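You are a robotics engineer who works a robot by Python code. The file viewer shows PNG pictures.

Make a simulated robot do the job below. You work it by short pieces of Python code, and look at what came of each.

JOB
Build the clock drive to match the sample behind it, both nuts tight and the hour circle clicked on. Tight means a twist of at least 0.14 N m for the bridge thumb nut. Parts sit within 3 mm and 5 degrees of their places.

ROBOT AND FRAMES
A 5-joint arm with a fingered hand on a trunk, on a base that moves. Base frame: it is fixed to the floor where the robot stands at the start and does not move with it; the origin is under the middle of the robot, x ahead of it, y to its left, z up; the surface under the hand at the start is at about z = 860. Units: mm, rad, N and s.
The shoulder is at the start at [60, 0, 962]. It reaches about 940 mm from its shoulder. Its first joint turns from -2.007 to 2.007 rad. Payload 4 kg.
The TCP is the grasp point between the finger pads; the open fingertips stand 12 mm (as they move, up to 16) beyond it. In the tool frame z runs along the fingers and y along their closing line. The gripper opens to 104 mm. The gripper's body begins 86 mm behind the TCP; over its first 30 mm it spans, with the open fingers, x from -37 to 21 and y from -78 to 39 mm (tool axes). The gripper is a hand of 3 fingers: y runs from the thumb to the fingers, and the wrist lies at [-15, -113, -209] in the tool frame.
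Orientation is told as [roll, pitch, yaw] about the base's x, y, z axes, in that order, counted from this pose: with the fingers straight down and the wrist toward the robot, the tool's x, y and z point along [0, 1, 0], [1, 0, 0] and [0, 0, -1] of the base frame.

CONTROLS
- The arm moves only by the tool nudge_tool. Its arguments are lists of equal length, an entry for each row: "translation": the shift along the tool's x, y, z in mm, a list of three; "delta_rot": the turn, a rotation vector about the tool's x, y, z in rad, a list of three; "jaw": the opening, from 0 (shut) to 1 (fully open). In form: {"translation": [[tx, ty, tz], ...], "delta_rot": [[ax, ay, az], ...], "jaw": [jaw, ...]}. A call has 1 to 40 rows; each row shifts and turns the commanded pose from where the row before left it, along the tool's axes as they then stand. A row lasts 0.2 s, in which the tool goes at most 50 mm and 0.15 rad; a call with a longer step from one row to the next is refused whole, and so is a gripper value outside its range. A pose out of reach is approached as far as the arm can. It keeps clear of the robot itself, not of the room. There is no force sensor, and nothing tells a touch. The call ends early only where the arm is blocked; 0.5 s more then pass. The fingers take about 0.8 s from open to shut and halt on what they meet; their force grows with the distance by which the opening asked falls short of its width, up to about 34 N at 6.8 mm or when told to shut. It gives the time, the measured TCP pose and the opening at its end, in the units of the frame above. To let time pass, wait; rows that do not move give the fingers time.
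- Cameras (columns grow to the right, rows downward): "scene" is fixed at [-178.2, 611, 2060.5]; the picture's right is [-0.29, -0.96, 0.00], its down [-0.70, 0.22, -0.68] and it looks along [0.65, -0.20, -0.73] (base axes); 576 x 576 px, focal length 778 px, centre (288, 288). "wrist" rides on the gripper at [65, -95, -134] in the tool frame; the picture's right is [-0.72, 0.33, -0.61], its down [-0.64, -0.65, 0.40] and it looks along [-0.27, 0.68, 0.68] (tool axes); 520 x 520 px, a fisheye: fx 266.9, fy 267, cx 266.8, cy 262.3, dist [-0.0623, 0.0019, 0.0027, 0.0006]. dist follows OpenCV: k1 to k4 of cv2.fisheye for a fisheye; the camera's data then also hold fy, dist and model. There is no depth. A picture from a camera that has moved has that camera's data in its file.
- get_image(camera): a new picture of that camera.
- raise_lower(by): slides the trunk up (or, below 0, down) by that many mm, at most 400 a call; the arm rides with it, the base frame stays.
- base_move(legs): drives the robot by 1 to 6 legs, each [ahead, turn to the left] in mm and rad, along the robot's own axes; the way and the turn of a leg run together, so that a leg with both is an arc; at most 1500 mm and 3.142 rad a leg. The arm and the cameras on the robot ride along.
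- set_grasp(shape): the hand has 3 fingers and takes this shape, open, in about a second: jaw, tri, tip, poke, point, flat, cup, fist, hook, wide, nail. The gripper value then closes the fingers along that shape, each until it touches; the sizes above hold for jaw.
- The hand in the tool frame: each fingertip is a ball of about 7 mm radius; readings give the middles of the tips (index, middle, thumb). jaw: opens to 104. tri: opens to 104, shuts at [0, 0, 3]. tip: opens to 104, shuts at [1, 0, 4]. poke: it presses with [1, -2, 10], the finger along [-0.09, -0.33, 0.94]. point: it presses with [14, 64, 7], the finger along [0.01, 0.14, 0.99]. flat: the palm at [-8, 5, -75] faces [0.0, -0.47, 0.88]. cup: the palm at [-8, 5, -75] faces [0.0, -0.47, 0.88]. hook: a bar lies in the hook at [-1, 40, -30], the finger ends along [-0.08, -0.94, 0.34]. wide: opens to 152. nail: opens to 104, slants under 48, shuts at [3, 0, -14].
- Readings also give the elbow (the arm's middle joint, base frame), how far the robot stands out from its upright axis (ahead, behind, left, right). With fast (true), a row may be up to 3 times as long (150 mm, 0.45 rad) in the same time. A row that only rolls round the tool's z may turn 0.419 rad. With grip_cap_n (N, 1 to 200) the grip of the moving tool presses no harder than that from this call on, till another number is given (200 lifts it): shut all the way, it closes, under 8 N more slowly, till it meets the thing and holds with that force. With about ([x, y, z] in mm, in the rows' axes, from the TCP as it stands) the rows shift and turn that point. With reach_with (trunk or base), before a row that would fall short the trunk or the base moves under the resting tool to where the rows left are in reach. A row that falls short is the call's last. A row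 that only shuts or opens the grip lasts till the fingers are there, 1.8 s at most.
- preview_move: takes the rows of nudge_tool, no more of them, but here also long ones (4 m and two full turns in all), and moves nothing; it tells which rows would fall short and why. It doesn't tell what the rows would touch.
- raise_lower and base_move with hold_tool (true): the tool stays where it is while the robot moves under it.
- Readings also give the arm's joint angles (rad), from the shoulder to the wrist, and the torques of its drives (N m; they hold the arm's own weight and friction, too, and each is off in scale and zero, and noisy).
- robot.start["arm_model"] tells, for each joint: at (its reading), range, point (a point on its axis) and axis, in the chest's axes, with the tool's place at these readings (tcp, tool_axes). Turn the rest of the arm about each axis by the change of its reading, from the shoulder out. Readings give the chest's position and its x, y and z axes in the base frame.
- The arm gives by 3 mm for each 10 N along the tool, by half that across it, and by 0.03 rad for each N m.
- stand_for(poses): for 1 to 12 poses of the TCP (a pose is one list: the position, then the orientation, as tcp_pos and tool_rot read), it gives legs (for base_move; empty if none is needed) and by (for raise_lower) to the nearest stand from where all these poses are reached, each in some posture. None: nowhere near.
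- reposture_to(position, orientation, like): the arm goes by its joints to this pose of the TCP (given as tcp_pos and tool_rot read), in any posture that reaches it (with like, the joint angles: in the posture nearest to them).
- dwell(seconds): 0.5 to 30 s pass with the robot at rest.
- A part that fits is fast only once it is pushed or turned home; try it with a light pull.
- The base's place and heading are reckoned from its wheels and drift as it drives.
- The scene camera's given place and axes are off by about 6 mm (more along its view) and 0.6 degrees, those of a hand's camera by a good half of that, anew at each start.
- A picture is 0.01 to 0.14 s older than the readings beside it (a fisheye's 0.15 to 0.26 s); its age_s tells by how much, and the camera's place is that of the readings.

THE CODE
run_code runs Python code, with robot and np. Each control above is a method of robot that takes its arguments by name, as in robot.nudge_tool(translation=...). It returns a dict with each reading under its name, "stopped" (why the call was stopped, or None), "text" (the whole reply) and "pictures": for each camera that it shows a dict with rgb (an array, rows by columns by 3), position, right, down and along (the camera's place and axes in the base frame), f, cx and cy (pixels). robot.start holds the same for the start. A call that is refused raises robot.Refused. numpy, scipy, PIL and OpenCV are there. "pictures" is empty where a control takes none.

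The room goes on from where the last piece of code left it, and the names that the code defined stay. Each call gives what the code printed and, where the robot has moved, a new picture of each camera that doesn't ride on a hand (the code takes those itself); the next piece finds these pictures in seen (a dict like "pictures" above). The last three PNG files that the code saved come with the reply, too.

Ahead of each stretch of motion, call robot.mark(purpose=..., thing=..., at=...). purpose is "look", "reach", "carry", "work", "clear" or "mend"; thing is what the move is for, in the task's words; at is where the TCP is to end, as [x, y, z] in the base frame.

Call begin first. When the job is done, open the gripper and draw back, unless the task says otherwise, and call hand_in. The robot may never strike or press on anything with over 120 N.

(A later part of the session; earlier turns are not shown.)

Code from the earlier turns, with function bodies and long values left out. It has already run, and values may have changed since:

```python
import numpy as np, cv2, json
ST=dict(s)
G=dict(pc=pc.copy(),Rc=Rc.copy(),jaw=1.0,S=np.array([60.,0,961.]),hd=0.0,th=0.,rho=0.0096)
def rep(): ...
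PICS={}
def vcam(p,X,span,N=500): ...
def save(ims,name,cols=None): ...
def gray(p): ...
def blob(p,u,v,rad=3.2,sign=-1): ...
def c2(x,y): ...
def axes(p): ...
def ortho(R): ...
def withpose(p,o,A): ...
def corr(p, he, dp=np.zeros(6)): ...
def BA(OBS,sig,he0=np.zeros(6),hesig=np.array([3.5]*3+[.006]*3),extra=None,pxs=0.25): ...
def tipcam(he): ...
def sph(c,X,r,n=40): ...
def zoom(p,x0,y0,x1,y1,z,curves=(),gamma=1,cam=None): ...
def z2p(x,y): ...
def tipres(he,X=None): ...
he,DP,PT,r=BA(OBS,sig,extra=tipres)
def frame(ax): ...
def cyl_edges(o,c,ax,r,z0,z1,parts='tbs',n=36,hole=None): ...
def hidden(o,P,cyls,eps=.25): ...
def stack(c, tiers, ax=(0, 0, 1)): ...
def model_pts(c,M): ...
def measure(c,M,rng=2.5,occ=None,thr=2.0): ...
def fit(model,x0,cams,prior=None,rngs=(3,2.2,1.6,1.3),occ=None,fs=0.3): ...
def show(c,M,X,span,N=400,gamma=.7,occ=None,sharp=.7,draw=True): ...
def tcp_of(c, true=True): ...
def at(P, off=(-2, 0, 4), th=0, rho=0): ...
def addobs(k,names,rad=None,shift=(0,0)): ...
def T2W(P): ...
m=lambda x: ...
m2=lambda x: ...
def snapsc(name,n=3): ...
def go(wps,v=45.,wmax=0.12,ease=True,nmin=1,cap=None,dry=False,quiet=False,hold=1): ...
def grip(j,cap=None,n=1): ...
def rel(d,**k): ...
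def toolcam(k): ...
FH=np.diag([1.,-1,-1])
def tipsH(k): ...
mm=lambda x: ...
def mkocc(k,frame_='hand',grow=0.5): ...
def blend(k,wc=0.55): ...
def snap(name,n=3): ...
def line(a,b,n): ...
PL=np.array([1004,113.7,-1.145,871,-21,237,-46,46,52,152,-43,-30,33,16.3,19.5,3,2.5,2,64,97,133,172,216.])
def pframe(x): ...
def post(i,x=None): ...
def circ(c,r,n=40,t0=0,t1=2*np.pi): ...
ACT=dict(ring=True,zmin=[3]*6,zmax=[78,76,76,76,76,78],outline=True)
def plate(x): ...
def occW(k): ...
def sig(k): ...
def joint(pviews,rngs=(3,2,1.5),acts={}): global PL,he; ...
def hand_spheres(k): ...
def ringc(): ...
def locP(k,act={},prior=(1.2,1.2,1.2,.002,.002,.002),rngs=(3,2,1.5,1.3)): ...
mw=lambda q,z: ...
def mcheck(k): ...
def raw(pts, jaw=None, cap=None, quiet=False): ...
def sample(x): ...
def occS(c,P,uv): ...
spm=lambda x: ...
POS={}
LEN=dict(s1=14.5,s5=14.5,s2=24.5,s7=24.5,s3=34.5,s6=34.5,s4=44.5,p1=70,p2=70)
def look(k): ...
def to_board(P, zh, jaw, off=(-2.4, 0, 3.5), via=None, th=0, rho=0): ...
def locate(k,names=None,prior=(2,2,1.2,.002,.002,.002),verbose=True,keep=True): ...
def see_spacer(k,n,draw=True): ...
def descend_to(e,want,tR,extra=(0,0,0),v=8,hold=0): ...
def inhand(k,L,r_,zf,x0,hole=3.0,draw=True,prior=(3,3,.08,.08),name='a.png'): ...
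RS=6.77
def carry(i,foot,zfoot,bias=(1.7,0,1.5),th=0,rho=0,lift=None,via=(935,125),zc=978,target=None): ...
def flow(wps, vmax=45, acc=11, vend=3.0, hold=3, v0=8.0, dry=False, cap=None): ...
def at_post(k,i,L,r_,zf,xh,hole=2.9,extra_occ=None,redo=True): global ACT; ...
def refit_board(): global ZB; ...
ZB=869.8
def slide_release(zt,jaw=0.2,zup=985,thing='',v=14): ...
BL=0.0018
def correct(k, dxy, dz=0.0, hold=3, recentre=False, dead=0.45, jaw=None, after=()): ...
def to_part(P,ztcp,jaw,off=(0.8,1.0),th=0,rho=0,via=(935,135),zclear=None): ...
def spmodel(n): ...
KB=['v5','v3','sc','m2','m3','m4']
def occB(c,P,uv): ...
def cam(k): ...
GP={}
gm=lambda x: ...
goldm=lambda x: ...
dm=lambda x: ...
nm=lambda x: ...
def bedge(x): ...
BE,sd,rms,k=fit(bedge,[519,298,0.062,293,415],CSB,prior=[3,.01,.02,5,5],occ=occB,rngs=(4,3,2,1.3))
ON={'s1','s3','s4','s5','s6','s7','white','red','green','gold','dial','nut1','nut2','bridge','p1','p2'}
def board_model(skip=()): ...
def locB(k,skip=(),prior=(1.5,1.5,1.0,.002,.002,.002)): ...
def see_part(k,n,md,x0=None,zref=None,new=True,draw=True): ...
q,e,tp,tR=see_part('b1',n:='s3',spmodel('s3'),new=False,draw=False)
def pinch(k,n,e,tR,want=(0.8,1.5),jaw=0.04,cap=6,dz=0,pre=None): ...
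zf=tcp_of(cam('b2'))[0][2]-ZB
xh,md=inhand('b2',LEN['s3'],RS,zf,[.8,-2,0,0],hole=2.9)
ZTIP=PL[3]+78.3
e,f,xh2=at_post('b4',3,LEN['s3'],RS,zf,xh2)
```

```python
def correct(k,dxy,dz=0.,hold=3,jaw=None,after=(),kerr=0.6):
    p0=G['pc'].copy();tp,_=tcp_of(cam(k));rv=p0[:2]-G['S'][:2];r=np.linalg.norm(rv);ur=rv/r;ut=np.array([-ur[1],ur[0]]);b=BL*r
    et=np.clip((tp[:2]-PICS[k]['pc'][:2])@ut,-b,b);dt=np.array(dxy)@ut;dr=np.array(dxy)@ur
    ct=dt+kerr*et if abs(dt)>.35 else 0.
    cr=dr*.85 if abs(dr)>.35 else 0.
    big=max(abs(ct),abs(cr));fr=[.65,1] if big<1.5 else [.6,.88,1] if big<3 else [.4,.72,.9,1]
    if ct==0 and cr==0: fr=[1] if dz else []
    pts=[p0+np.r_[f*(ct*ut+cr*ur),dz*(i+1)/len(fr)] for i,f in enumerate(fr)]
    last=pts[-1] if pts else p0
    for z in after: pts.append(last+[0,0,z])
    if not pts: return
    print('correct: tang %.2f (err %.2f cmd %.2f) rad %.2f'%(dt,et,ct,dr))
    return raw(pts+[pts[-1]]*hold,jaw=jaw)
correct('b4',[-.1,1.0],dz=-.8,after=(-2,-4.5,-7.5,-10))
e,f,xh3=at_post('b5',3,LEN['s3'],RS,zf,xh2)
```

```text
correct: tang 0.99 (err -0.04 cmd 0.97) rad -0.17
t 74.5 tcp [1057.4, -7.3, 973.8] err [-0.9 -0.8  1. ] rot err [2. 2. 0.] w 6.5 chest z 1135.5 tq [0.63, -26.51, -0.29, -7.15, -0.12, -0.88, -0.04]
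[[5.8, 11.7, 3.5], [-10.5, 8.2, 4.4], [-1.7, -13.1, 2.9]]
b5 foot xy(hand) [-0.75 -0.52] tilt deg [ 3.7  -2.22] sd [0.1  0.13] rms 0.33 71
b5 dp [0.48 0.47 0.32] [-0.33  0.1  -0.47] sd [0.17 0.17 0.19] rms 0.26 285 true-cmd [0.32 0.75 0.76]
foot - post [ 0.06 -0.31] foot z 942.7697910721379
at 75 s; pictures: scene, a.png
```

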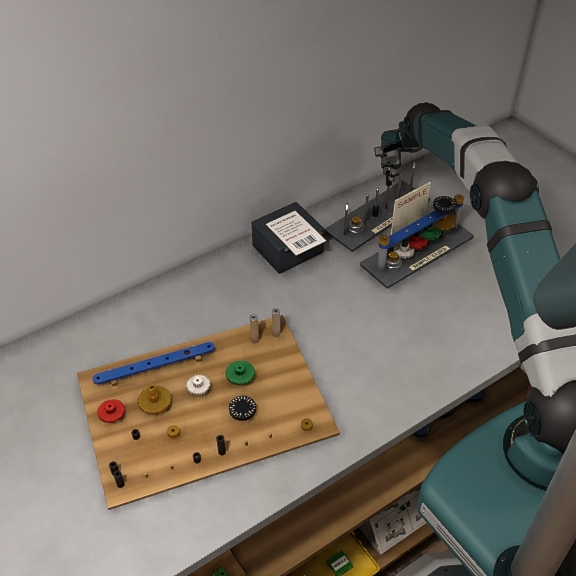

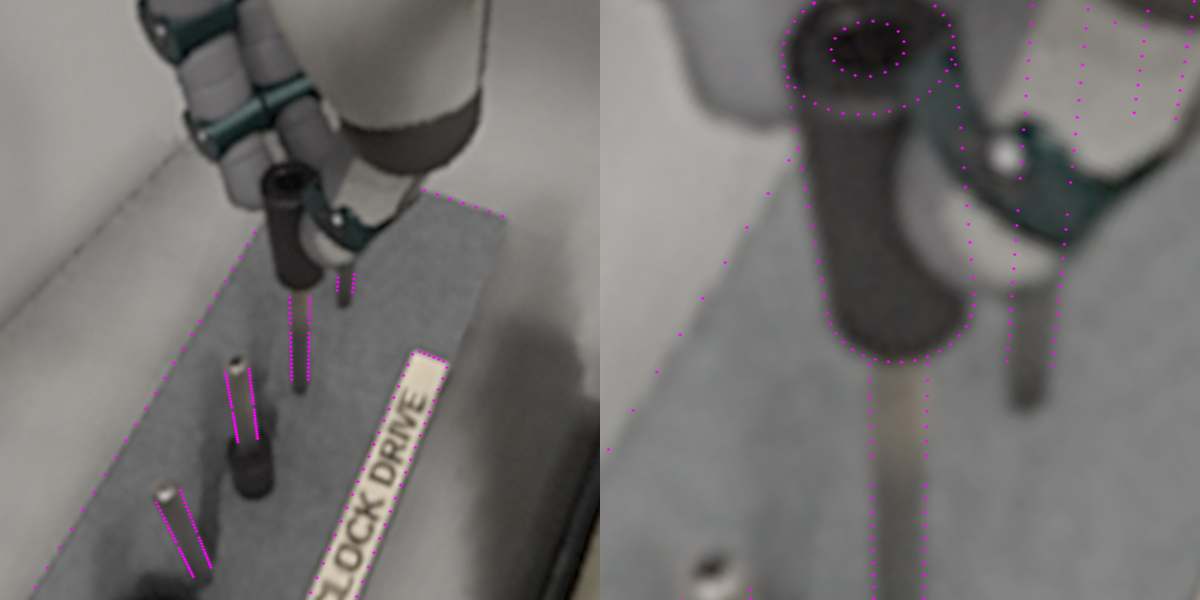

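```python
def shrink(d): return np.sign(d)*max(abs(d)-.65,abs(d)*.45) if abs(d)>.4 else 0.
def correct(k,dxy,dz=0.,hold=3,jaw=None,after=()):
    p0=G['pc'].copy();rv=p0[:2]-G['S'][:2];r=np.linalg.norm(rv);ur=rv/r;ut=np.array([-ur[1],ur[0]])
    dt=np.array(dxy)@ut;dr=np.array(dxy)@ur;ct=shrink(dt);cr=shrink(dr)
    if r<620: ct=(ct+dt)/2;cr=dr
    big=max(abs(ct),abs(cr));fr=[.65,1] if big<1.5 else [.6,.88,1] if big<3 else [.4,.72,.9,1]
    if ct==0 and cr==0: fr=[1] if dz else []
    pts=[p0+np.r_[f*(ct*ut+cr*ur),dz*(i+1)/len(fr)] for i,f in enumerate(fr)]
    last=pts[-1] if pts else p0
    for z in after: pts.append(last+[0,0,z])
    if not pts: return
    print('correct: tang %.2f (cmd %.2f) rad %.2f (cmd %.2f)'%(dt,ct,dr,cr))
    return raw(pts+[pts[-1]]*hold,jaw=jaw)
def slide_release(zt,jaw=0.2,zup=985,thing='',v=14,dxy=(0,0),hold=3):
    p0=G['pc'].copy();j=G['jaw'];x,y=p0[:2]+dxy
    if zt<p0[2]: flow([[x,y,p0[2]-min(8,(p0[2]-zt)/2),G['th'],G['rho'],j],[x,y,zt,G['th'],G['rho'],j]],vmax=v,v0=4,acc=4,vend=4,hold=0)
    robot.mark(purpose='clear',thing=thing,at=[x,y,zup])
    grip(jaw)
    flow([[x,y,zup,G['th'],G['rho'],jaw]],vmax=30,vend=8,hold=hold)
def onaxis(k,xh,zf,i):
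    # shift that brings the pinch over the shaft's axis
    tp,tR=tcp_of(cam(k));pin=tp+tR@FH@np.array([xh[0]+xh[2]*(zf-3.5),xh[1]+xh[3]*(zf-3.5),-3.5]);d=(post(i)-pin)[:2];print('pinch off axis',-d);return np.array([shrink(d[0]),shrink(d[1])])
slide_release(925,thing='34.5 mm spacer',dxy=onaxis('b5',xh3,zf,3),hold=0)
ACT['zmin'][3]=40
n='s4';zg=ZB+LEN[n]-3.6
robot.mark(purpose='reach',thing='44.5 mm spacer for the gold gear',at=[*POS[n],zg])
to_part(POS[n],zg,0.26,off=(0.8,-0.5))
q,e,tp,tR=see_part('c1',n,spmodel(n))
```

```text
pinch off axis [1.29 1.32]
t 76.1 tcp [1057.4, -7.0, 925.4] err [-0.3  0.2  0.4] rot err [1. 2. 1.] w 6.8 chest z 1135.5 tq [0.75, -26.82, -0.52, -6.49, -0.1, -0.87, -0.04]
grip t 77.2 w 19.9 [[5.9, 17.4, 4.3], [-10.9, 17.3, 2.6], [-0.4, -19.1, 3.5]]
t 78.5 tcp [1059.0, -6.3, 986.7] err [1.3 0.9 1.7] rot err [ 1. -0.  1.] w 19.8 chest z 1135.5 tq [0.51, -25.63, -0.21, -7.28, -0.11, -0.76, -0.04]
t 83.6 tcp [542.6, 507.0, 910.1] err [-1.2 -1.4 -0.7] rot err [ 3. -2. -0.] w 25.2 chest z 1135.5 tq [0.68, -18.54, -0.43, -4.14, -0.11, -0.85, -0.05]
c1 dp [ 0.62 -3.05  0.65] [ 4.57  6.88 -3.1 ] sd [0.26 0.2  0.23] rms 0.38 532 true-cmd [-0.14 -3.23 -0.26]
s4 now [543.59 508.9 ] was [542.88 508.39] [0.11 0.09] rms 0.41 92 foot in tool [ 1.62  3.1  40.75]
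at 84 s; pictures: scene, a.png
```

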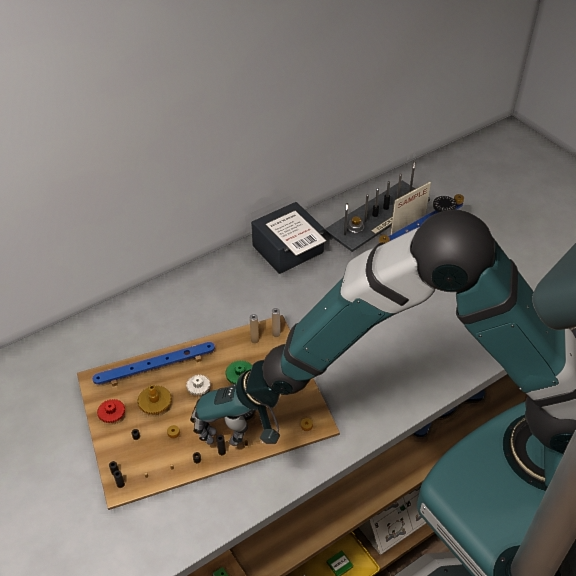

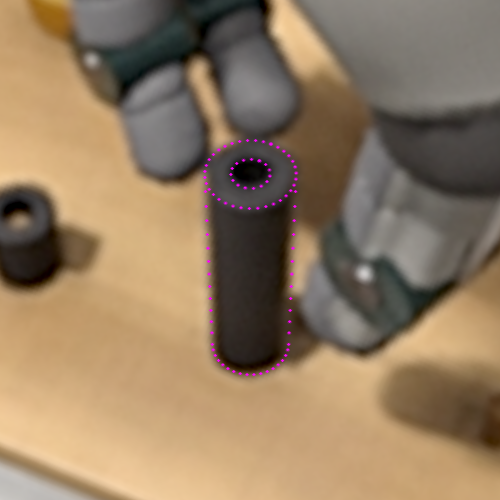

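```python
def pick_spacer(k0,k1,n,e,tR,r_=None,jaw=0.04,cap=6,want=(0.8,1.5)):
    global zf,xh
    pinch(k0,n,e,tR,jaw=jaw,cap=cap,want=want)
    look(k1);ON.discard(n);locB(k1);zf=tcp_of(cam(k1))[0][2]-ZB;print('zf',zf)
    xh,md=inhand(k1,LEN[n],r_ or RS,zf,[.8,-2,0,0],hole=2.9)
pick_spacer('c1','c2','s4',e,tR)
```

```text
correct: tang 0.77 (cmd 0.56) rad 1.63 (cmd 1.63)
t 84.4 tcp [544.6, 509.9, 911.8] err [ 0.5 -0.2  1. ] rot err [ 3. -2. -2.] w 25.2 chest z 1135.5 tq [0.66, -17.87, -0.34, -4.57, -0.09, -0.78, -0.02]
grip t 85.5 w 10.7 [[6.9, 12.8, 3.6], [-10.9, 8.5, 3.2], [-1.2, -10.7, 1.8]]
[[6.9, 12.8, 3.6], [-10.9, 8.5, 3.2], [-0.6, -10.8, 3.5]]
c2 dp [ 1.08 -1.77  1.56] [ 1.23  7.49 -5.56] sd [0.22 0.19 0.2 ] rms 0.35 491 true-cmd [ 0.17 -2.18  0.74]
zf 41.74032390478942
c2 foot xy(hand) [ 0.75 -1.16] tilt deg [-1.4  -4.93] sd [0.1  0.12] rms 0.32 72
at 86 s; pictures: scene, a.png
```

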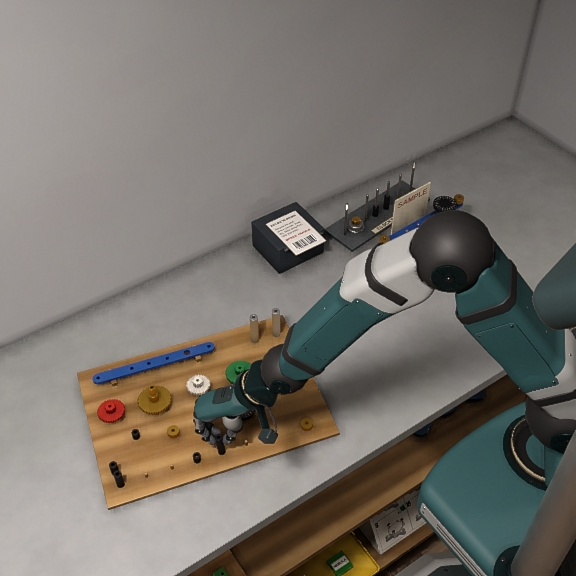

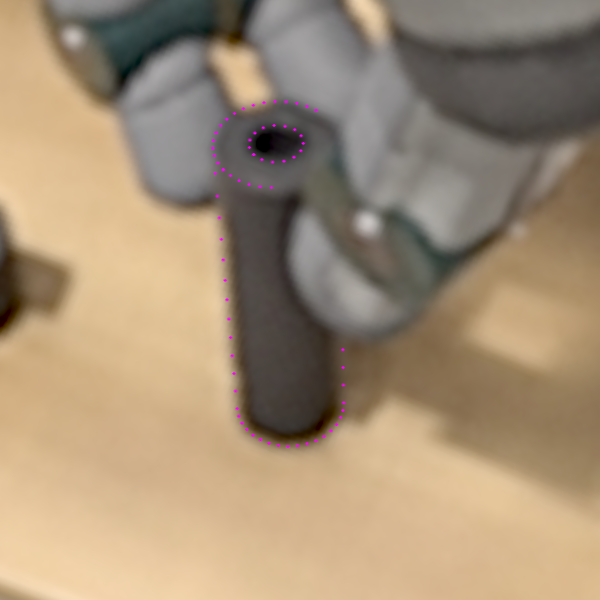

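```python
robot.mark(purpose='carry',thing='44.5 mm spacer for the gold gear',at=[*post(4)[:2],935])
carry(4,FH@np.r_[xh[:2],-zf],ZTIP+5,bias=(.3,0,0),lift=22,th=0.06)
e,f,xh2=at_post('c3',4,LEN['s4'],RS,zf,xh)
```

```text
t 91.7 tcp [1071.8, -41.9, 998.3] err [-0.3  0.2 -0.2] rot err [-2.  1.  3.] w 8.6 chest z 1135.5 tq [1.04, -26.79, -0.28, -7.13, -0.12, -0.85, -0.04]
[[6.0, 12.4, 4.3], [-11.1, 9.6, 4.4], [-0.4, -11.5, 2.9]]
c3 foot xy(hand) [ 0.82 -2.03] tilt deg [-1.27 -2.73] sd [0.15 0.18] rms 0.37 70
c3 dp [ 1.75  0.7  -2.1 ] [ 0.16 -0.07  0.67] sd [0.21 0.22 0.25] rms 0.32 371 true-cmd [ 2.18  0.97 -2.68]
foot - post [3.29 0.92] foot z 954.2477917649866
at 92 s; pictures: scene, a.png
```

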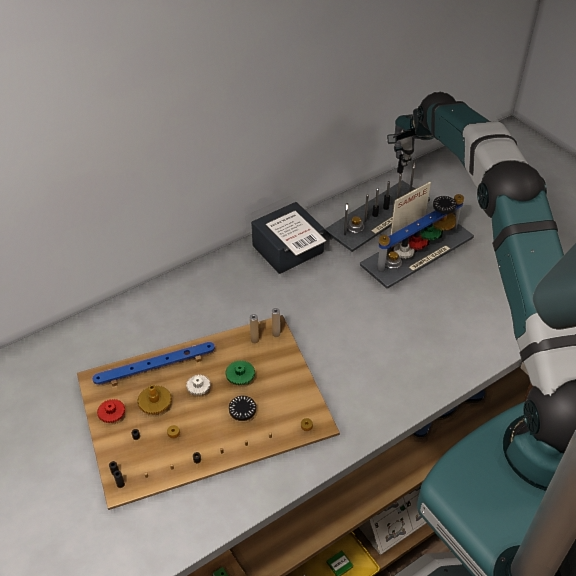

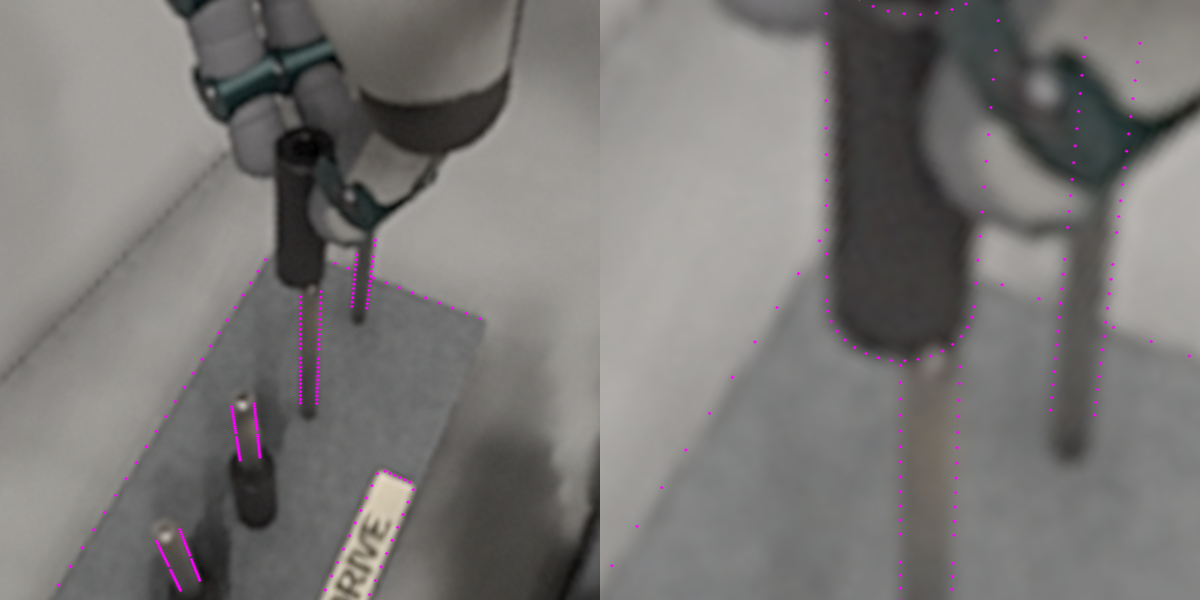

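```python
import copy
ACT['extra']=[];ACT['tips']=[1,2,3,4]
_plate=plate
ZT=78.3
def plate(x):
    M=_plate(x);o,u,v=pframe(x);P=lambda a,b,z=0:o+a*u+b*v+[0,0,z]
    for i,tiers in ACT['extra']: M+=stack(post(i,x),tiers)
    return M
MOTT=('m',[(15.7,3,12.8,'s')])
z0=[3]*6
def act(zm,ex,ring=False): return dict(zmin=zm,extra=ex,ring=ring)
e2=(2,[(6.7,0,24.6,'Tbs')]);e3=(3,[(6.7,0,34.6,'Tbs')])
acts={k:act(z0,[],True) for k in('m6','m7')}
acts.update({k:act(z0,[]) for k in('m12','m14','a7','a9')})
acts.update({k:act([3,3,30,3,3,3],[e2]) for k in('a10','b3','b5')})
acts['c3']=act([3,3,30,40,3,3],[e2,e3])
ACT['extra']=[e2,e3]
joint(list(acts),rngs=(2,1.5,1.3),acts=acts)
c=cam('c3');save([zoom(c,0,230,440,520,2.7,model_pts(c,plate(PL)))],'a.png')
```

```text
he [-2.4  -1.36 -0.1 ] [-8.51  1.65 -3.9 ] sd [0.42 0.56 0.97 2.2  1.61 2.18]
{'x': 1002.25, 'y': 114.38, 'ang': -1.138, 'z': 873.81, 'l': -20.61, 'r': 235.86, 'nr': -46.03, 'fr': 44.18, 'l0': 52.51, 'l1': 163.05, 'l2': -43.48, 'l3': -30.64, 'rc': 33.69, 'ri': 16.03, 'ro': 19.34, 'rh': 2.86, 'rs': 2.71, 'rp': 2.88, 's1': 63.9, 's2': 97.07, 's3': 132.93, 's4': 171.58, 's5': 215.91}
a10 [1.41 0.37 0.42] [-1.23 -0.23 -0.2 ] ('true-cmd', array([ 1.08,  0.28, -0.1 ]))
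a7 [ 0.25 -1.05  0.35] [-3.15  0.93  1.3 ] ('true-cmd', array([ 0.72, -1.81,  0.23]))
a9 [0.59 0.32 0.3 ] [ 0.05 -0.14 -0.55] ('true-cmd', array([0.34, 0.3 , 0.7 ]))
b3 [-0.35  0.38  0.16] [ 0.7  -0.91 -0.53] ('true-cmd', array([-1.31,  0.29,  0.98]))
b5 [-0.33  0.24  0.65] [-0.21 -0.35 -0.6 ] ('true-cmd', array([-0.44,  0.52,  1.11]))
c3 [ 0.73  0.26 -1.48] [ 0.32 -0.64  1.68] ('true-cmd', array([ 1.31,  0.65, -2.02]))
m12 [ 0.01 -0.41  0.17] [ 1.24 -1.06 -1.04] ('true-cmd', array([-0.41, -0.84,  0.66]))
m14 [-0.71 -0.76  0.08] [-0.66  0.99 -1.56] ('true-cmd', array([-1.39, -1.17, -0.05]))
m2 [-0.19  0.27 -0.93] [ 0.48  0.55 -2.04] ('true-cmd', array([-0.33, -0.1 , -1.82]))
m3 [-0.09 -0.39 -0.51] [-1.07  0.08  0.85] ('true-cmd', array([-0.33,  0.44, -1.12]))
m4 [ 0.38 -0.49  0.26] [-0.43 -0.61 -0.28] ('true-cmd', array([ 0.17, -0.6 , -0.02]))
m6 [-0.81  0.37 -0.65] [0.4  1.04 0.94] ('true-cmd', array([-2.23,  0.45, -0.97]))
m7 [-0.7   0.21 -0.25] [ 1.36 -0.26 -0.17] ('true-cmd', array([-1.31,  1.24, -1.02]))
sc [-0.42 -5.18  0.31] [ 0.88 -3.18  1.22] 
v1 [-4.75 -0.46 -0.46] [-0.87  0.87 14.75] ('true-cmd', array([-5.32,  1.46, -1.15]))
v2 [-3.34  4.31 -0.09] [0.33 0.26 9.26] ('true-cmd', array([-2.61,  5.4 , -0.04]))
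v3 [-0.49  0.47  0.39] [1.25 0.67 0.88] ('true-cmd', array([-0.33, -0.09, -0.87]))
v4 [0.63 0.04 2.15] [ 0.73 -0.97 -0.98] ('true-cmd', array([0.83, 0.54, 3.31]))
v5 [ 0.16 -0.02 -0.46] [-0.15  0.07  0.87] ('true-cmd', array([-0.68,  0.21, -1.69]))
at 92 s; pictures: a.png
```

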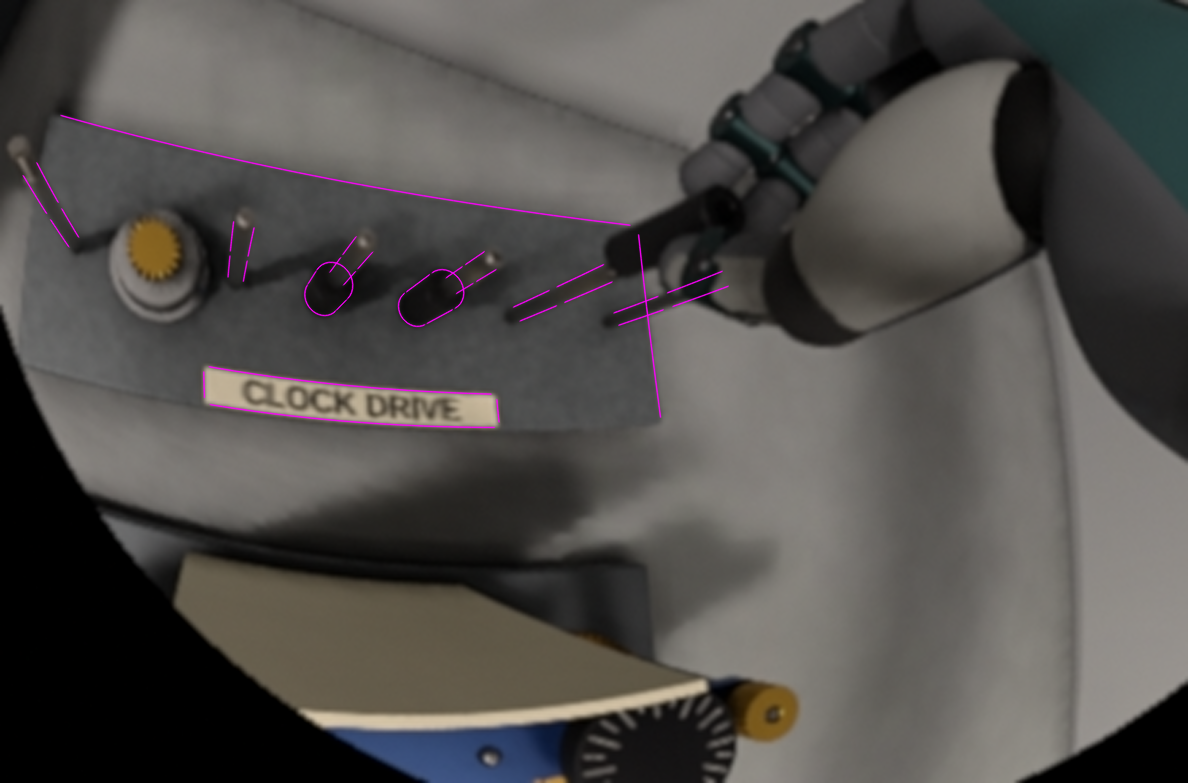

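```python
for kk in ('sc3','sc4','sc5','sc6'): DP[kk]=DP['sc']
CSB=[cam(k) for k in KB]
for n in ('white','red','green'):
    GP[n]=fit(gm,GP[n],CSB,occ=occB,rngs=(1.6,1.3))[0];POS[n]=GP[n][:2].copy()
GP['gold']=fit(goldm,GP['gold'],CSB,occ=occB,rngs=(1.6,1.3))[0];POS['gold']=GP['gold'][:2].copy()
GP['dial']=fit(dm,GP['dial'],CSB,occ=occB,rngs=(1.6,1.3))[0];POS['dial']=GP['dial'][:2].copy()
for n in ('nut1','nut2'): GP[n]=fit(nm,GP[n],CSB,occ=occB,rngs=(1.6,1.3))[0];POS[n]=GP[n][:2].copy()
for n in ('s1','s5','s6','s7'): POS[n]=fit(lambda x:stack([x[0],x[1],0],[(6.4,ZB,ZB+LEN[n],'Tbs')]),POS[n],CSB+[cam('v1')],occ=occB,rngs=(2,1.3))[0]
BE=fit(bedge,BE,CSB,prior=[3,.01,.02,5,5],occ=occB,rngs=(2,1.3))[0]
for n in GP: print(n,GP[n])
print({n:POS[n] for n in ('s1','s5','s6','s7')})
locB('c2');zf=tcp_of(cam('c2'))[0][2]-ZB;print(zf)
ZTIP=PL[3]+78.3
xh2,md=inhand('c3',LEN['s4'],RS,zf,xh2,hole=2.9,draw=False);tp,tR=tcp_of(cam('c3'));f=tp+tR@FH@np.r_[xh2[:2],-zf];e=f-post(4);print(e,f[2]-ZTIP)
```

```text
white [686.66 518.15  21.17 885.23   8.99 897.28]
red [677.51 680.79  23.97 884.4    8.66 896.22]
green [690.73 436.37  26.83 885.85   8.32 897.6 ]
gold [678.05 601.62  30.27 885.4    8.64 901.1    5.74 919.96]
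dial [612.41 452.92  24.41 878.74 887.81]
nut1 [603.42 582.1   10.56 883.04   2.63]
nut2 [547.24 351.71  10.63 883.27   3.16]
{'s1': array([618.32, 646.72]), 's5': array([540.38, 553.88]), 's6': array([532.88, 687.73]), 's7': array([559.  , 693.05])}
c2 dp [ 0.59 -1.61 -0.01] [ 0.46  0.49 -2.73] sd [0.16 0.16 0.16] rms 0.33 490 true-cmd [ 0.47 -1.83 -0.14]
40.86262879434071
c3 foot xy(hand) [ 1.28 -1.44] tilt deg [-1.01 -2.26] sd [0.15 0.18] rms 0.38 71
[ 3.25  0.74 81.94] 3.639718535228667
at 92 s; pictures: none, as the robot has not moved
```

```python
correct('c3',-e[:2],dz=-1.8)
e,f,xh2=at_post('c4',4,LEN['s4'],RS,zf,xh2);print(f[2]-ZTIP)
```

```text
correct: tang -1.11 (cmd -0.50) rad -3.15 (cmd -2.50)
t 93.0 tcp [1070.7, -42.1, 996.8] err [1.1 0.2 0.1] rot err [-2.  1.  4.] w 8.6 chest z 1135.5 tq [0.7, -26.13, -0.31, -7.2, -0.09, -0.89, -0.04]
[[6.0, 12.4, 4.3], [-11.1, 9.6, 4.4], [-0.4, -11.5, 2.9]]
c4 foot xy(hand) [ 1.27 -1.46] tilt deg [-0.85 -2.06] sd [0.09 0.11] rms 0.29 70
c4 dp [ 0.09  0.32 -1.25] [-0.11 -2.03  2.39] sd [0.3  0.17 0.25] rms 0.27 482 true-cmd [ 1.06  0.09 -0.44]
foot - post [ 0.57 -0.09] foot z 955.5432631838058
3.4296769331897394
at 93 s; pictures: scene, a.png
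```

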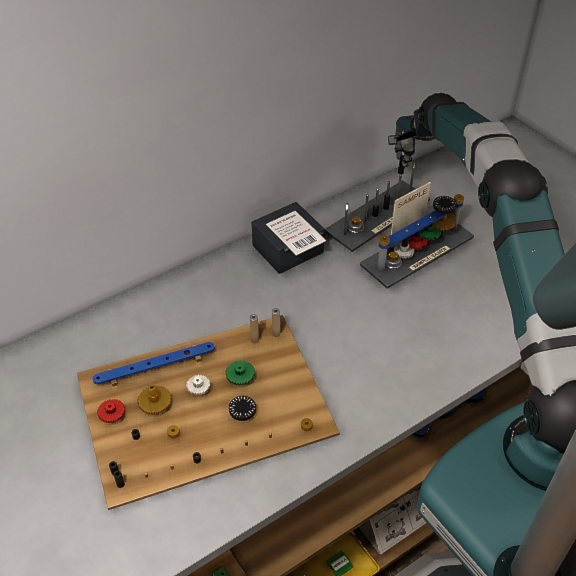

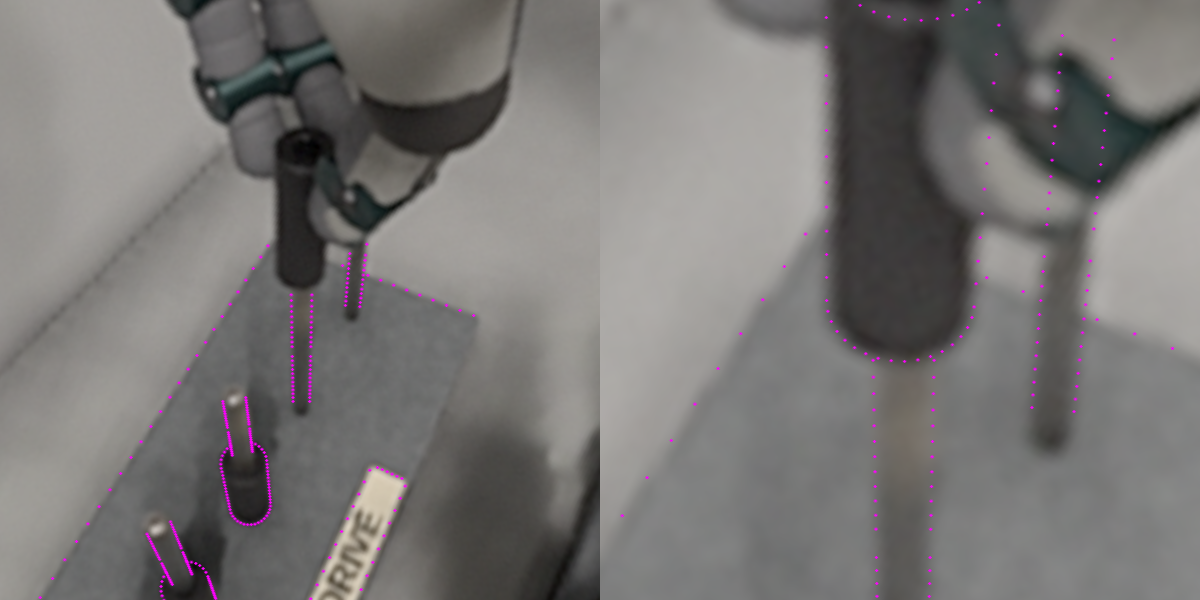

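```python
correct('c4',[-.45,0],dz=-1.5,after=(-3.5,-6,-9,-12))
e,f,xh3=at_post('c5',4,LEN['s4'],RS,zf,xh2);print(f[2]-ZTIP,xh3-xh2)
```

```text
correct: tang -0.05 (cmd 0.00) rad -0.45 (cmd -0.20)
t 94.9 tcp [1069.9, -41.7, 983.2] err [0.5 0.5 0. ] rot err [-2.  1.  4.] w 8.7 chest z 1135.5 tq [0.96, -26.09, -0.25, -7.23, -0.12, -0.91, -0.05]
[[6.0, 12.4, 4.3], [-11.1, 9.6, 4.4], [-0.4, -11.5, 2.9]]
c5 foot xy(hand) [ 0.23 -2.55] tilt deg [ 1.22 -0.72] sd [0.12 0.15] rms 0.37 72
c5 dp [ 0.14 -0.15 -0.09] [ 0.13 -0.56  2.45] sd [0.22 0.16 0.2 ] rms 0.29 462 true-cmd [0.3  0.69 0.11]
foot - post [ 0.5  -0.62] foot z 942.6508277211381
-9.462758529478037 [-1.03 -1.1   0.04  0.02]
at 95 s; pictures: scene, a.png
```

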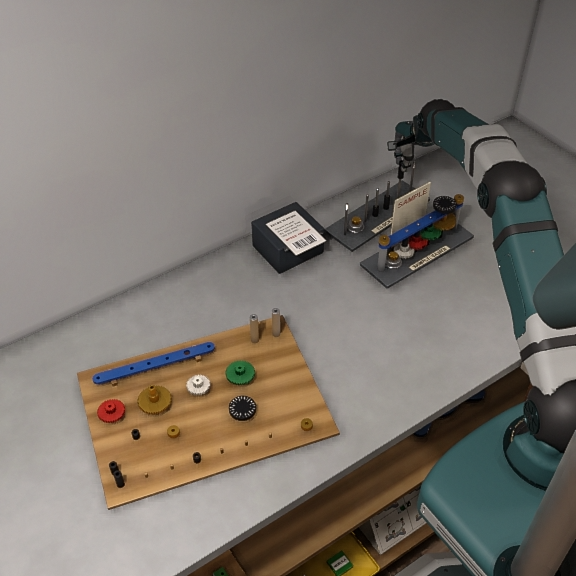

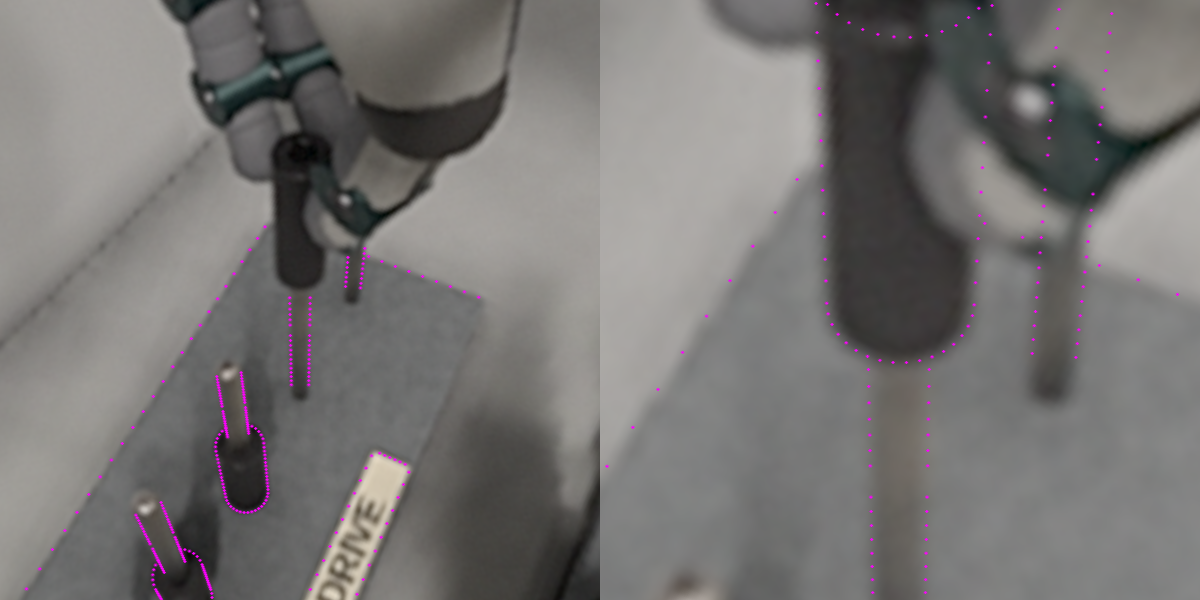

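```python
slide_release(925,thing='44.5 mm spacer',dxy=onaxis('c5',xh3,zf,4),hold=0)
ACT['zmin'][4]=50;e4=(4,[(6.7,0,44.6,'Tbs')]);ACT['extra']=[e2,e3,e4]
n='s5';zg=ZB+12
robot.mark(purpose='reach',thing='14.5 mm spacer for the white gear',at=[*POS[n],zg])
to_part(POS[n],zg,0.26,off=(0.8,0))
q,e,tp,tR=see_part('d1',n,spmodel(n))
```

```text
pinch off axis [-1.16  0.43]
t 96.6 tcp [1070.4, -40.9, 926.8] err [0.5 1.5 1.8] rot err [-2.  1.  4.] w 10.1 chest z 1135.5 tq [0.75, -27.07, -0.29, -6.21, -0.08, -0.76, -0.06]
grip t 97.8 w 20.8 [[6.3, 18.4, 4.0], [-10.8, 18.4, 4.2], [0.2, -16.8, 2.2]]
t 99.1 tcp [1070.4, -42.3, 985.1] err [0.5 0.1 0.1] rot err [-2.  1.  4.] w 20.8 chest z 1135.5 tq [0.32, -25.73, -0.28, -7.38, -0.09, -0.79, -0.04]
t 105.0 tcp [541.4, 552.1, 881.9] err [ 0.3 -1.4  0.1] rot err [ 1.  0. -5.] w 23.8 chest z 1135.5 tq [0.85, -20.42, -0.32, -4.27, -0.1, -0.84, -0.03]
d1 dp [ 0.89 -1.56 -0.9 ] [ 0.36 -0.83 -5.02] sd [0.24 0.17 0.25] rms 0.32 256 true-cmd [ 1.21 -1.94 -0.6 ]
s5 now [540.58 553.98] was [540.38 553.88] [0.12 0.09] rms 0.47 92 foot in tool [ 2.63  1.31 11.4 ]
at 105 s; pictures: scene, a.png
```

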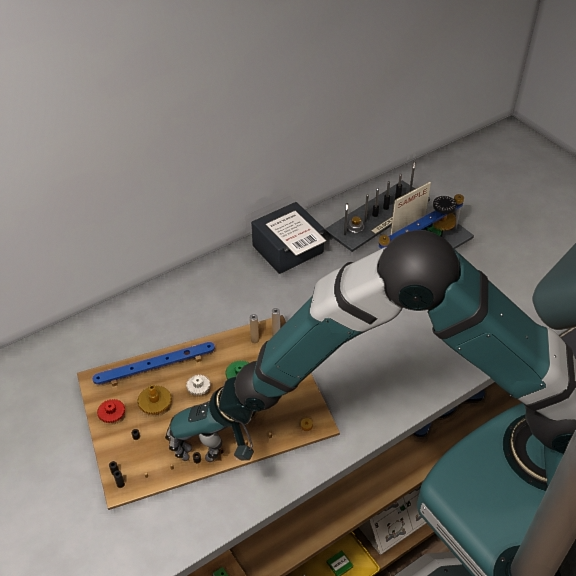

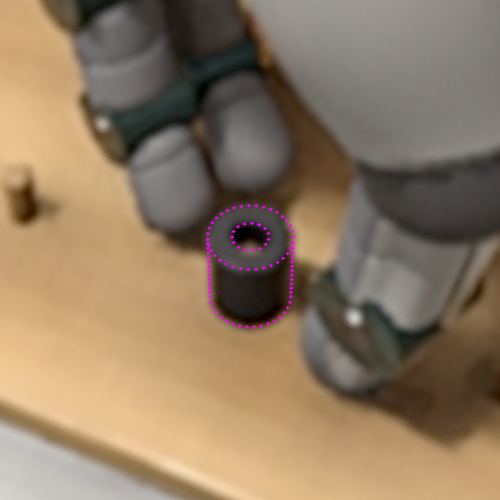

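```python
pick_spacer('d1','d2','s5',e,tR,want=(0.9,2.4))
cs=snapsc('sc7');save([zoom(PICS['sc'],285,405,325,445,10),zoom(cs,285,405,325,445,10)],'b.png')
```

```text
correct: tang 1.76 (cmd 1.44) rad -1.03 (cmd -1.03)
t 105.6 tcp [540.3, 552.7, 882.1] err [ 0.9 -0.5  0.3] rot err [ 1. -2.  1.] w 23.8 chest z 1135.5 tq [0.39, -19.75, -0.38, -4.67, -0.08, -0.86, -0.11]
grip t 106.7 w 9.1 [[5.5, 12.3, 4.1], [-10.3, 7.0, 2.9], [0.2, -11.3, 2.8]]
[[6.9, 11.6, 4.4], [-11.0, 5.6, 2.0], [0.2, -11.3, 2.8]]
d2 dp [ 1.33 -1.54 -0.53] [ 1.89 -0.04  0.38] sd [0.15 0.25 0.16] rms 0.23 193 true-cmd [ 1.87 -1.9  -0.63]
zf 11.36721989278442
d2 foot xy(hand) [ 0.65 -3.69] tilt deg [ 0.33 -0.74] sd [0.24 0.4 ] rms 0.39 59
at 107 s; pictures: scene, a.png, b.png
```

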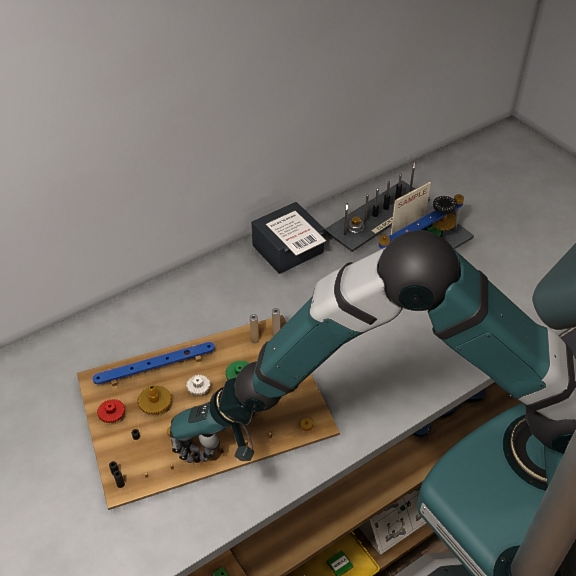

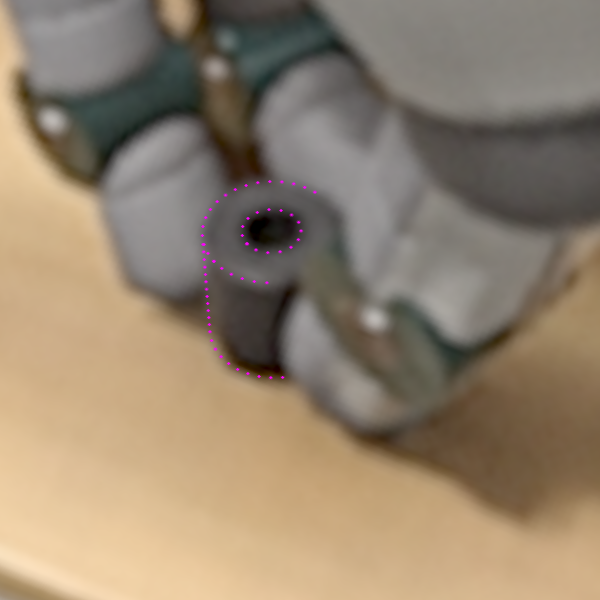

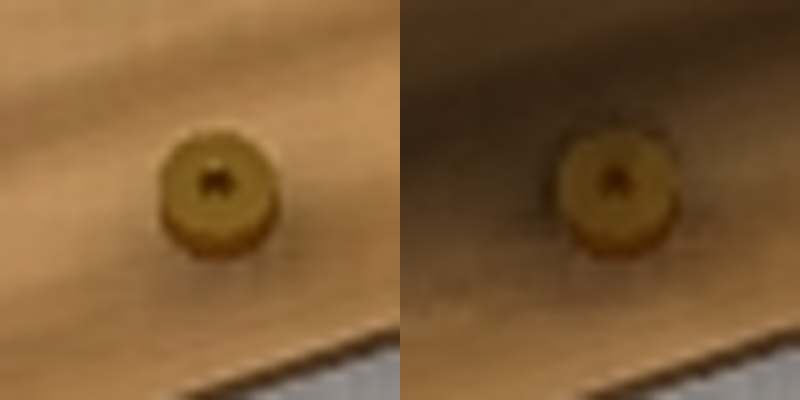

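```python
robot.mark(purpose='carry',thing='14.5 mm spacer for the white gear',at=[*post(1)[:2],920])
carry(1,FH@np.r_[xh[:2],-zf],ZTIP+4,bias=(0,0,0),lift=22)
e,f,xh2=at_post('d3',1,LEN['s5'],RS,zf,xh);print(f[2]-ZTIP)
```

```text
t 112.3 tcp [1025.5, 54.3, 968.5] err [ 0.1 -1.5  1. ] rot err [-3. -2.  5.] w 7.1 chest z 1135.5 tq [0.84, -25.38, -0.38, -6.45, -0.11, -0.84, -0.05]
[[6.3, 11.8, 4.0], [-11.0, 5.6, 2.0], [1.6, -11.6, 3.0]]
d3 foot xy(hand) [ 0.59 -2.58] tilt deg [ 0.9  -2.08] sd [0.15 0.29] rms 0.34 49
d3 dp [ 0.78 -0.08 -0.2 ] [-5.38  0.38  0.23] sd [0.26 0.23 0.3 ] rms 0.28 259 true-cmd [ 1.12 -0.35  0.62]
foot - post [ 0.02 -0.47] foot z 956.7294027922321
4.615816541616027
at 112 s; pictures: scene, a.png
```

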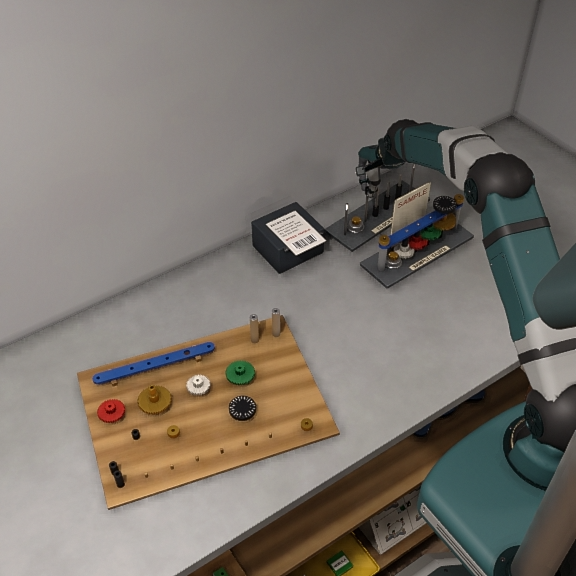

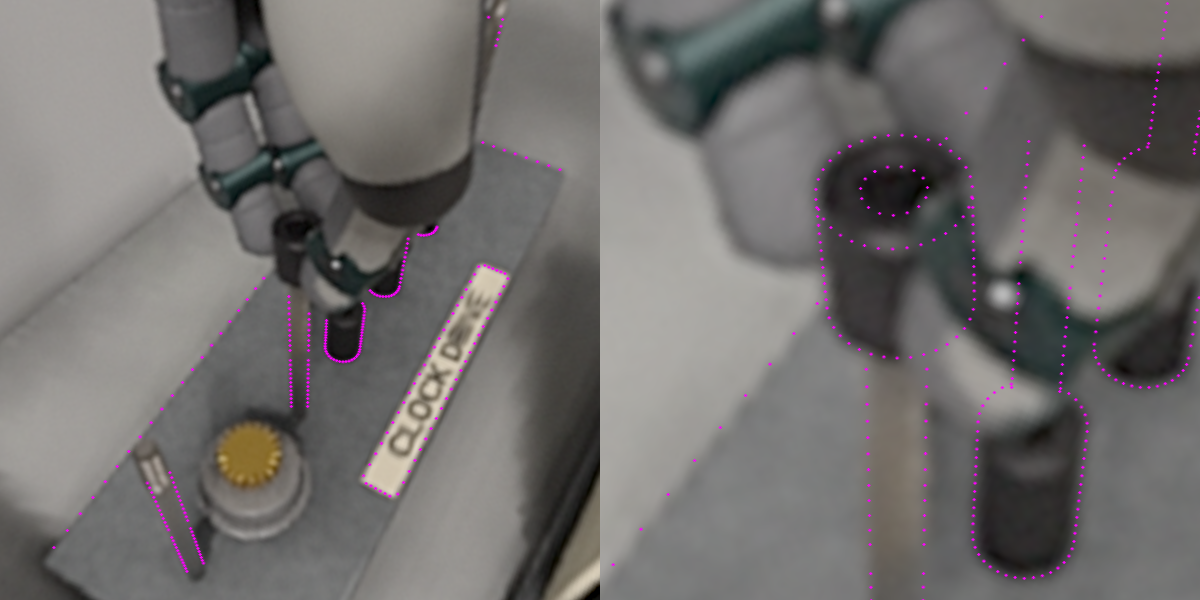

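```python
correct('d3',[0,0],dz=-2.5,after=(-2,-4.5,-7.5,-11,-13))
e,f,xh3=at_post('d4',1,LEN['s5'],RS,zf,xh2);print(f[2]-ZTIP,xh3-xh2)
```

```text
correct: tang 0.00 (cmd 0.00) rad 0.00 (cmd 0.00)
t 114.2 tcp [1027.2, 53.9, 951.0] err [ 1.8 -1.9 -1. ] rot err [-3. -2.  5.] w 7.2 chest z 1135.5 tq [0.77, -25.34, -0.34, -6.66, -0.12, -0.79, -0.08]
[[6.3, 11.8, 4.0], [-11.0, 5.6, 2.0], [1.6, -11.6, 3.0]]
d4 foot xy(hand) [ 0.53 -2.55] tilt deg [ 1.02 -2.66] sd [0.12 0.22] rms 0.34 54
d4 dp [0.82 0.67 0.14] [-3.68  0.18  1.86] sd [0.3  0.28 0.34] rms 0.31 226 true-cmd [ 1.53 -0.12  0.43]
foot - post [ 0.39 -0.27] foot z 941.0449887061736
-11.068597544442468 [-0.06  0.03  0.   -0.01]
at 114 s; pictures: scene, a.png
```

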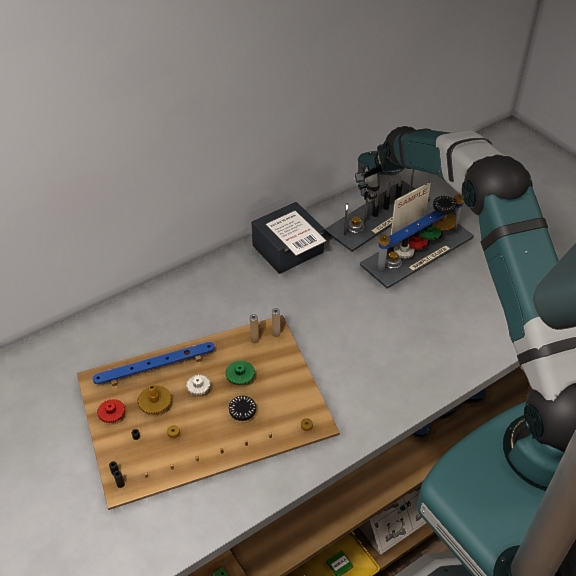

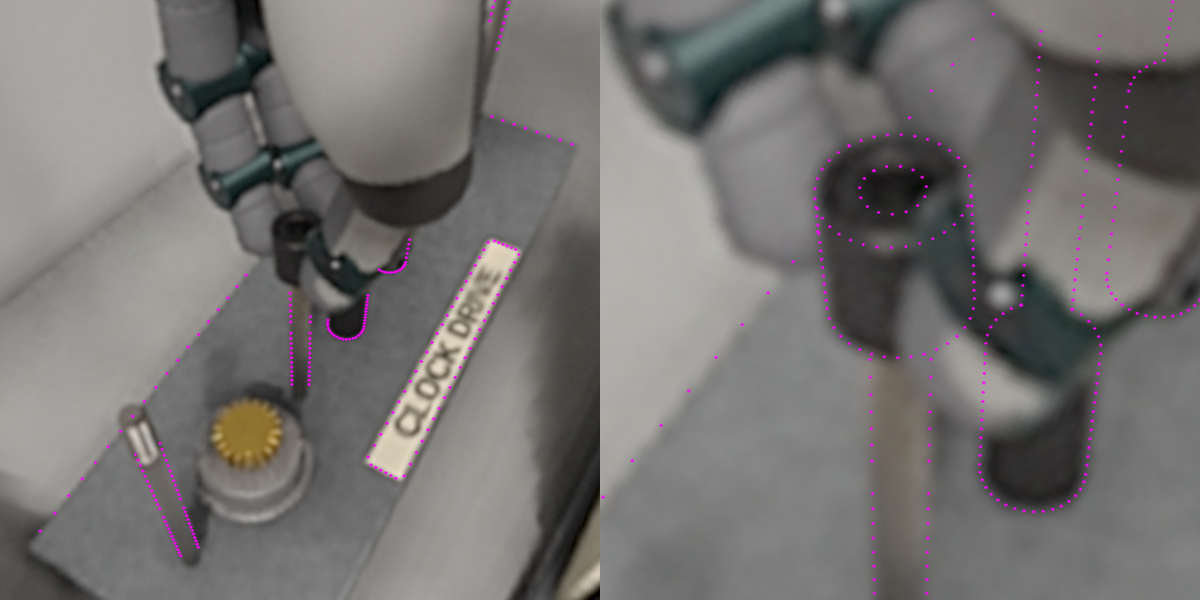

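```python
slide_release(915,thing='14.5 mm spacer',dxy=(0,0),hold=0)
ACT['zmin'][1]=20;e1=(1,[(6.7,0,14.6,'Tbs')]);ACT['extra']=[e1,e2,e3,e4]
n='white';zg=GP[n][3]+11.3
robot.mark(purpose='reach',thing='white gear',at=[*POS[n],zg])
to_part(POS[n],zg,0.31,off=(-1.2,1.0),zclear=950)
gmodel=lambda n:(lambda x:gm(np.r_[x[:2],GP[n][2:]]))
q,e,tp,tR=see_part('e1',n,gmodel(n))
cs=snapsc('sc8');save([zoom(cs,325,160,425,250,7)],'b.png')
```

```text
t 115.5 tcp [1025.8, 55.1, 915.2] err [ 0.4 -0.7  0.2] rot err [-3. -2.  5.] w 7.6 chest z 1135.5 tq [1.45, -25.42, -0.3, -5.97, -0.09, -0.75, -0.07]
grip t 116.6 w 20.3 [[5.6, 17.1, 4.4], [-10.4, 17.4, 2.9], [0.1, -17.5, 2.0]]
t 117.9 tcp [1026.6, 54.8, 986.2] err [ 1.2 -1.   1.2] rot err [-3. -4.  3.] w 20.7 chest z 1135.5 tq [0.79, -24.14, -0.16, -7.0, -0.12, -0.76, -0.02]
t 122.6 tcp [684.6, 517.4, 896.5] err [-0.5 -0.8 -0. ] rot err [-2.  1.  1.] w 29.9 chest z 1135.5 tq [0.84, -21.93, -0.17, -5.09, -0.09, -0.82, -0.05]
e1 dp [ 0.46 -1.8  -1.42] [-0.2   0.59  1.22] sd [0.14 0.13 0.12] rms 0.42 791 true-cmd [ 0.26 -2.64 -1.22]
white now [686.52 518.65] was [686.66 518.15] [0.19 0.23] rms 0.63 65 foot in tool [ 1.18  3.16 25.5 ]
at 123 s; pictures: scene, a.png, b.png
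```

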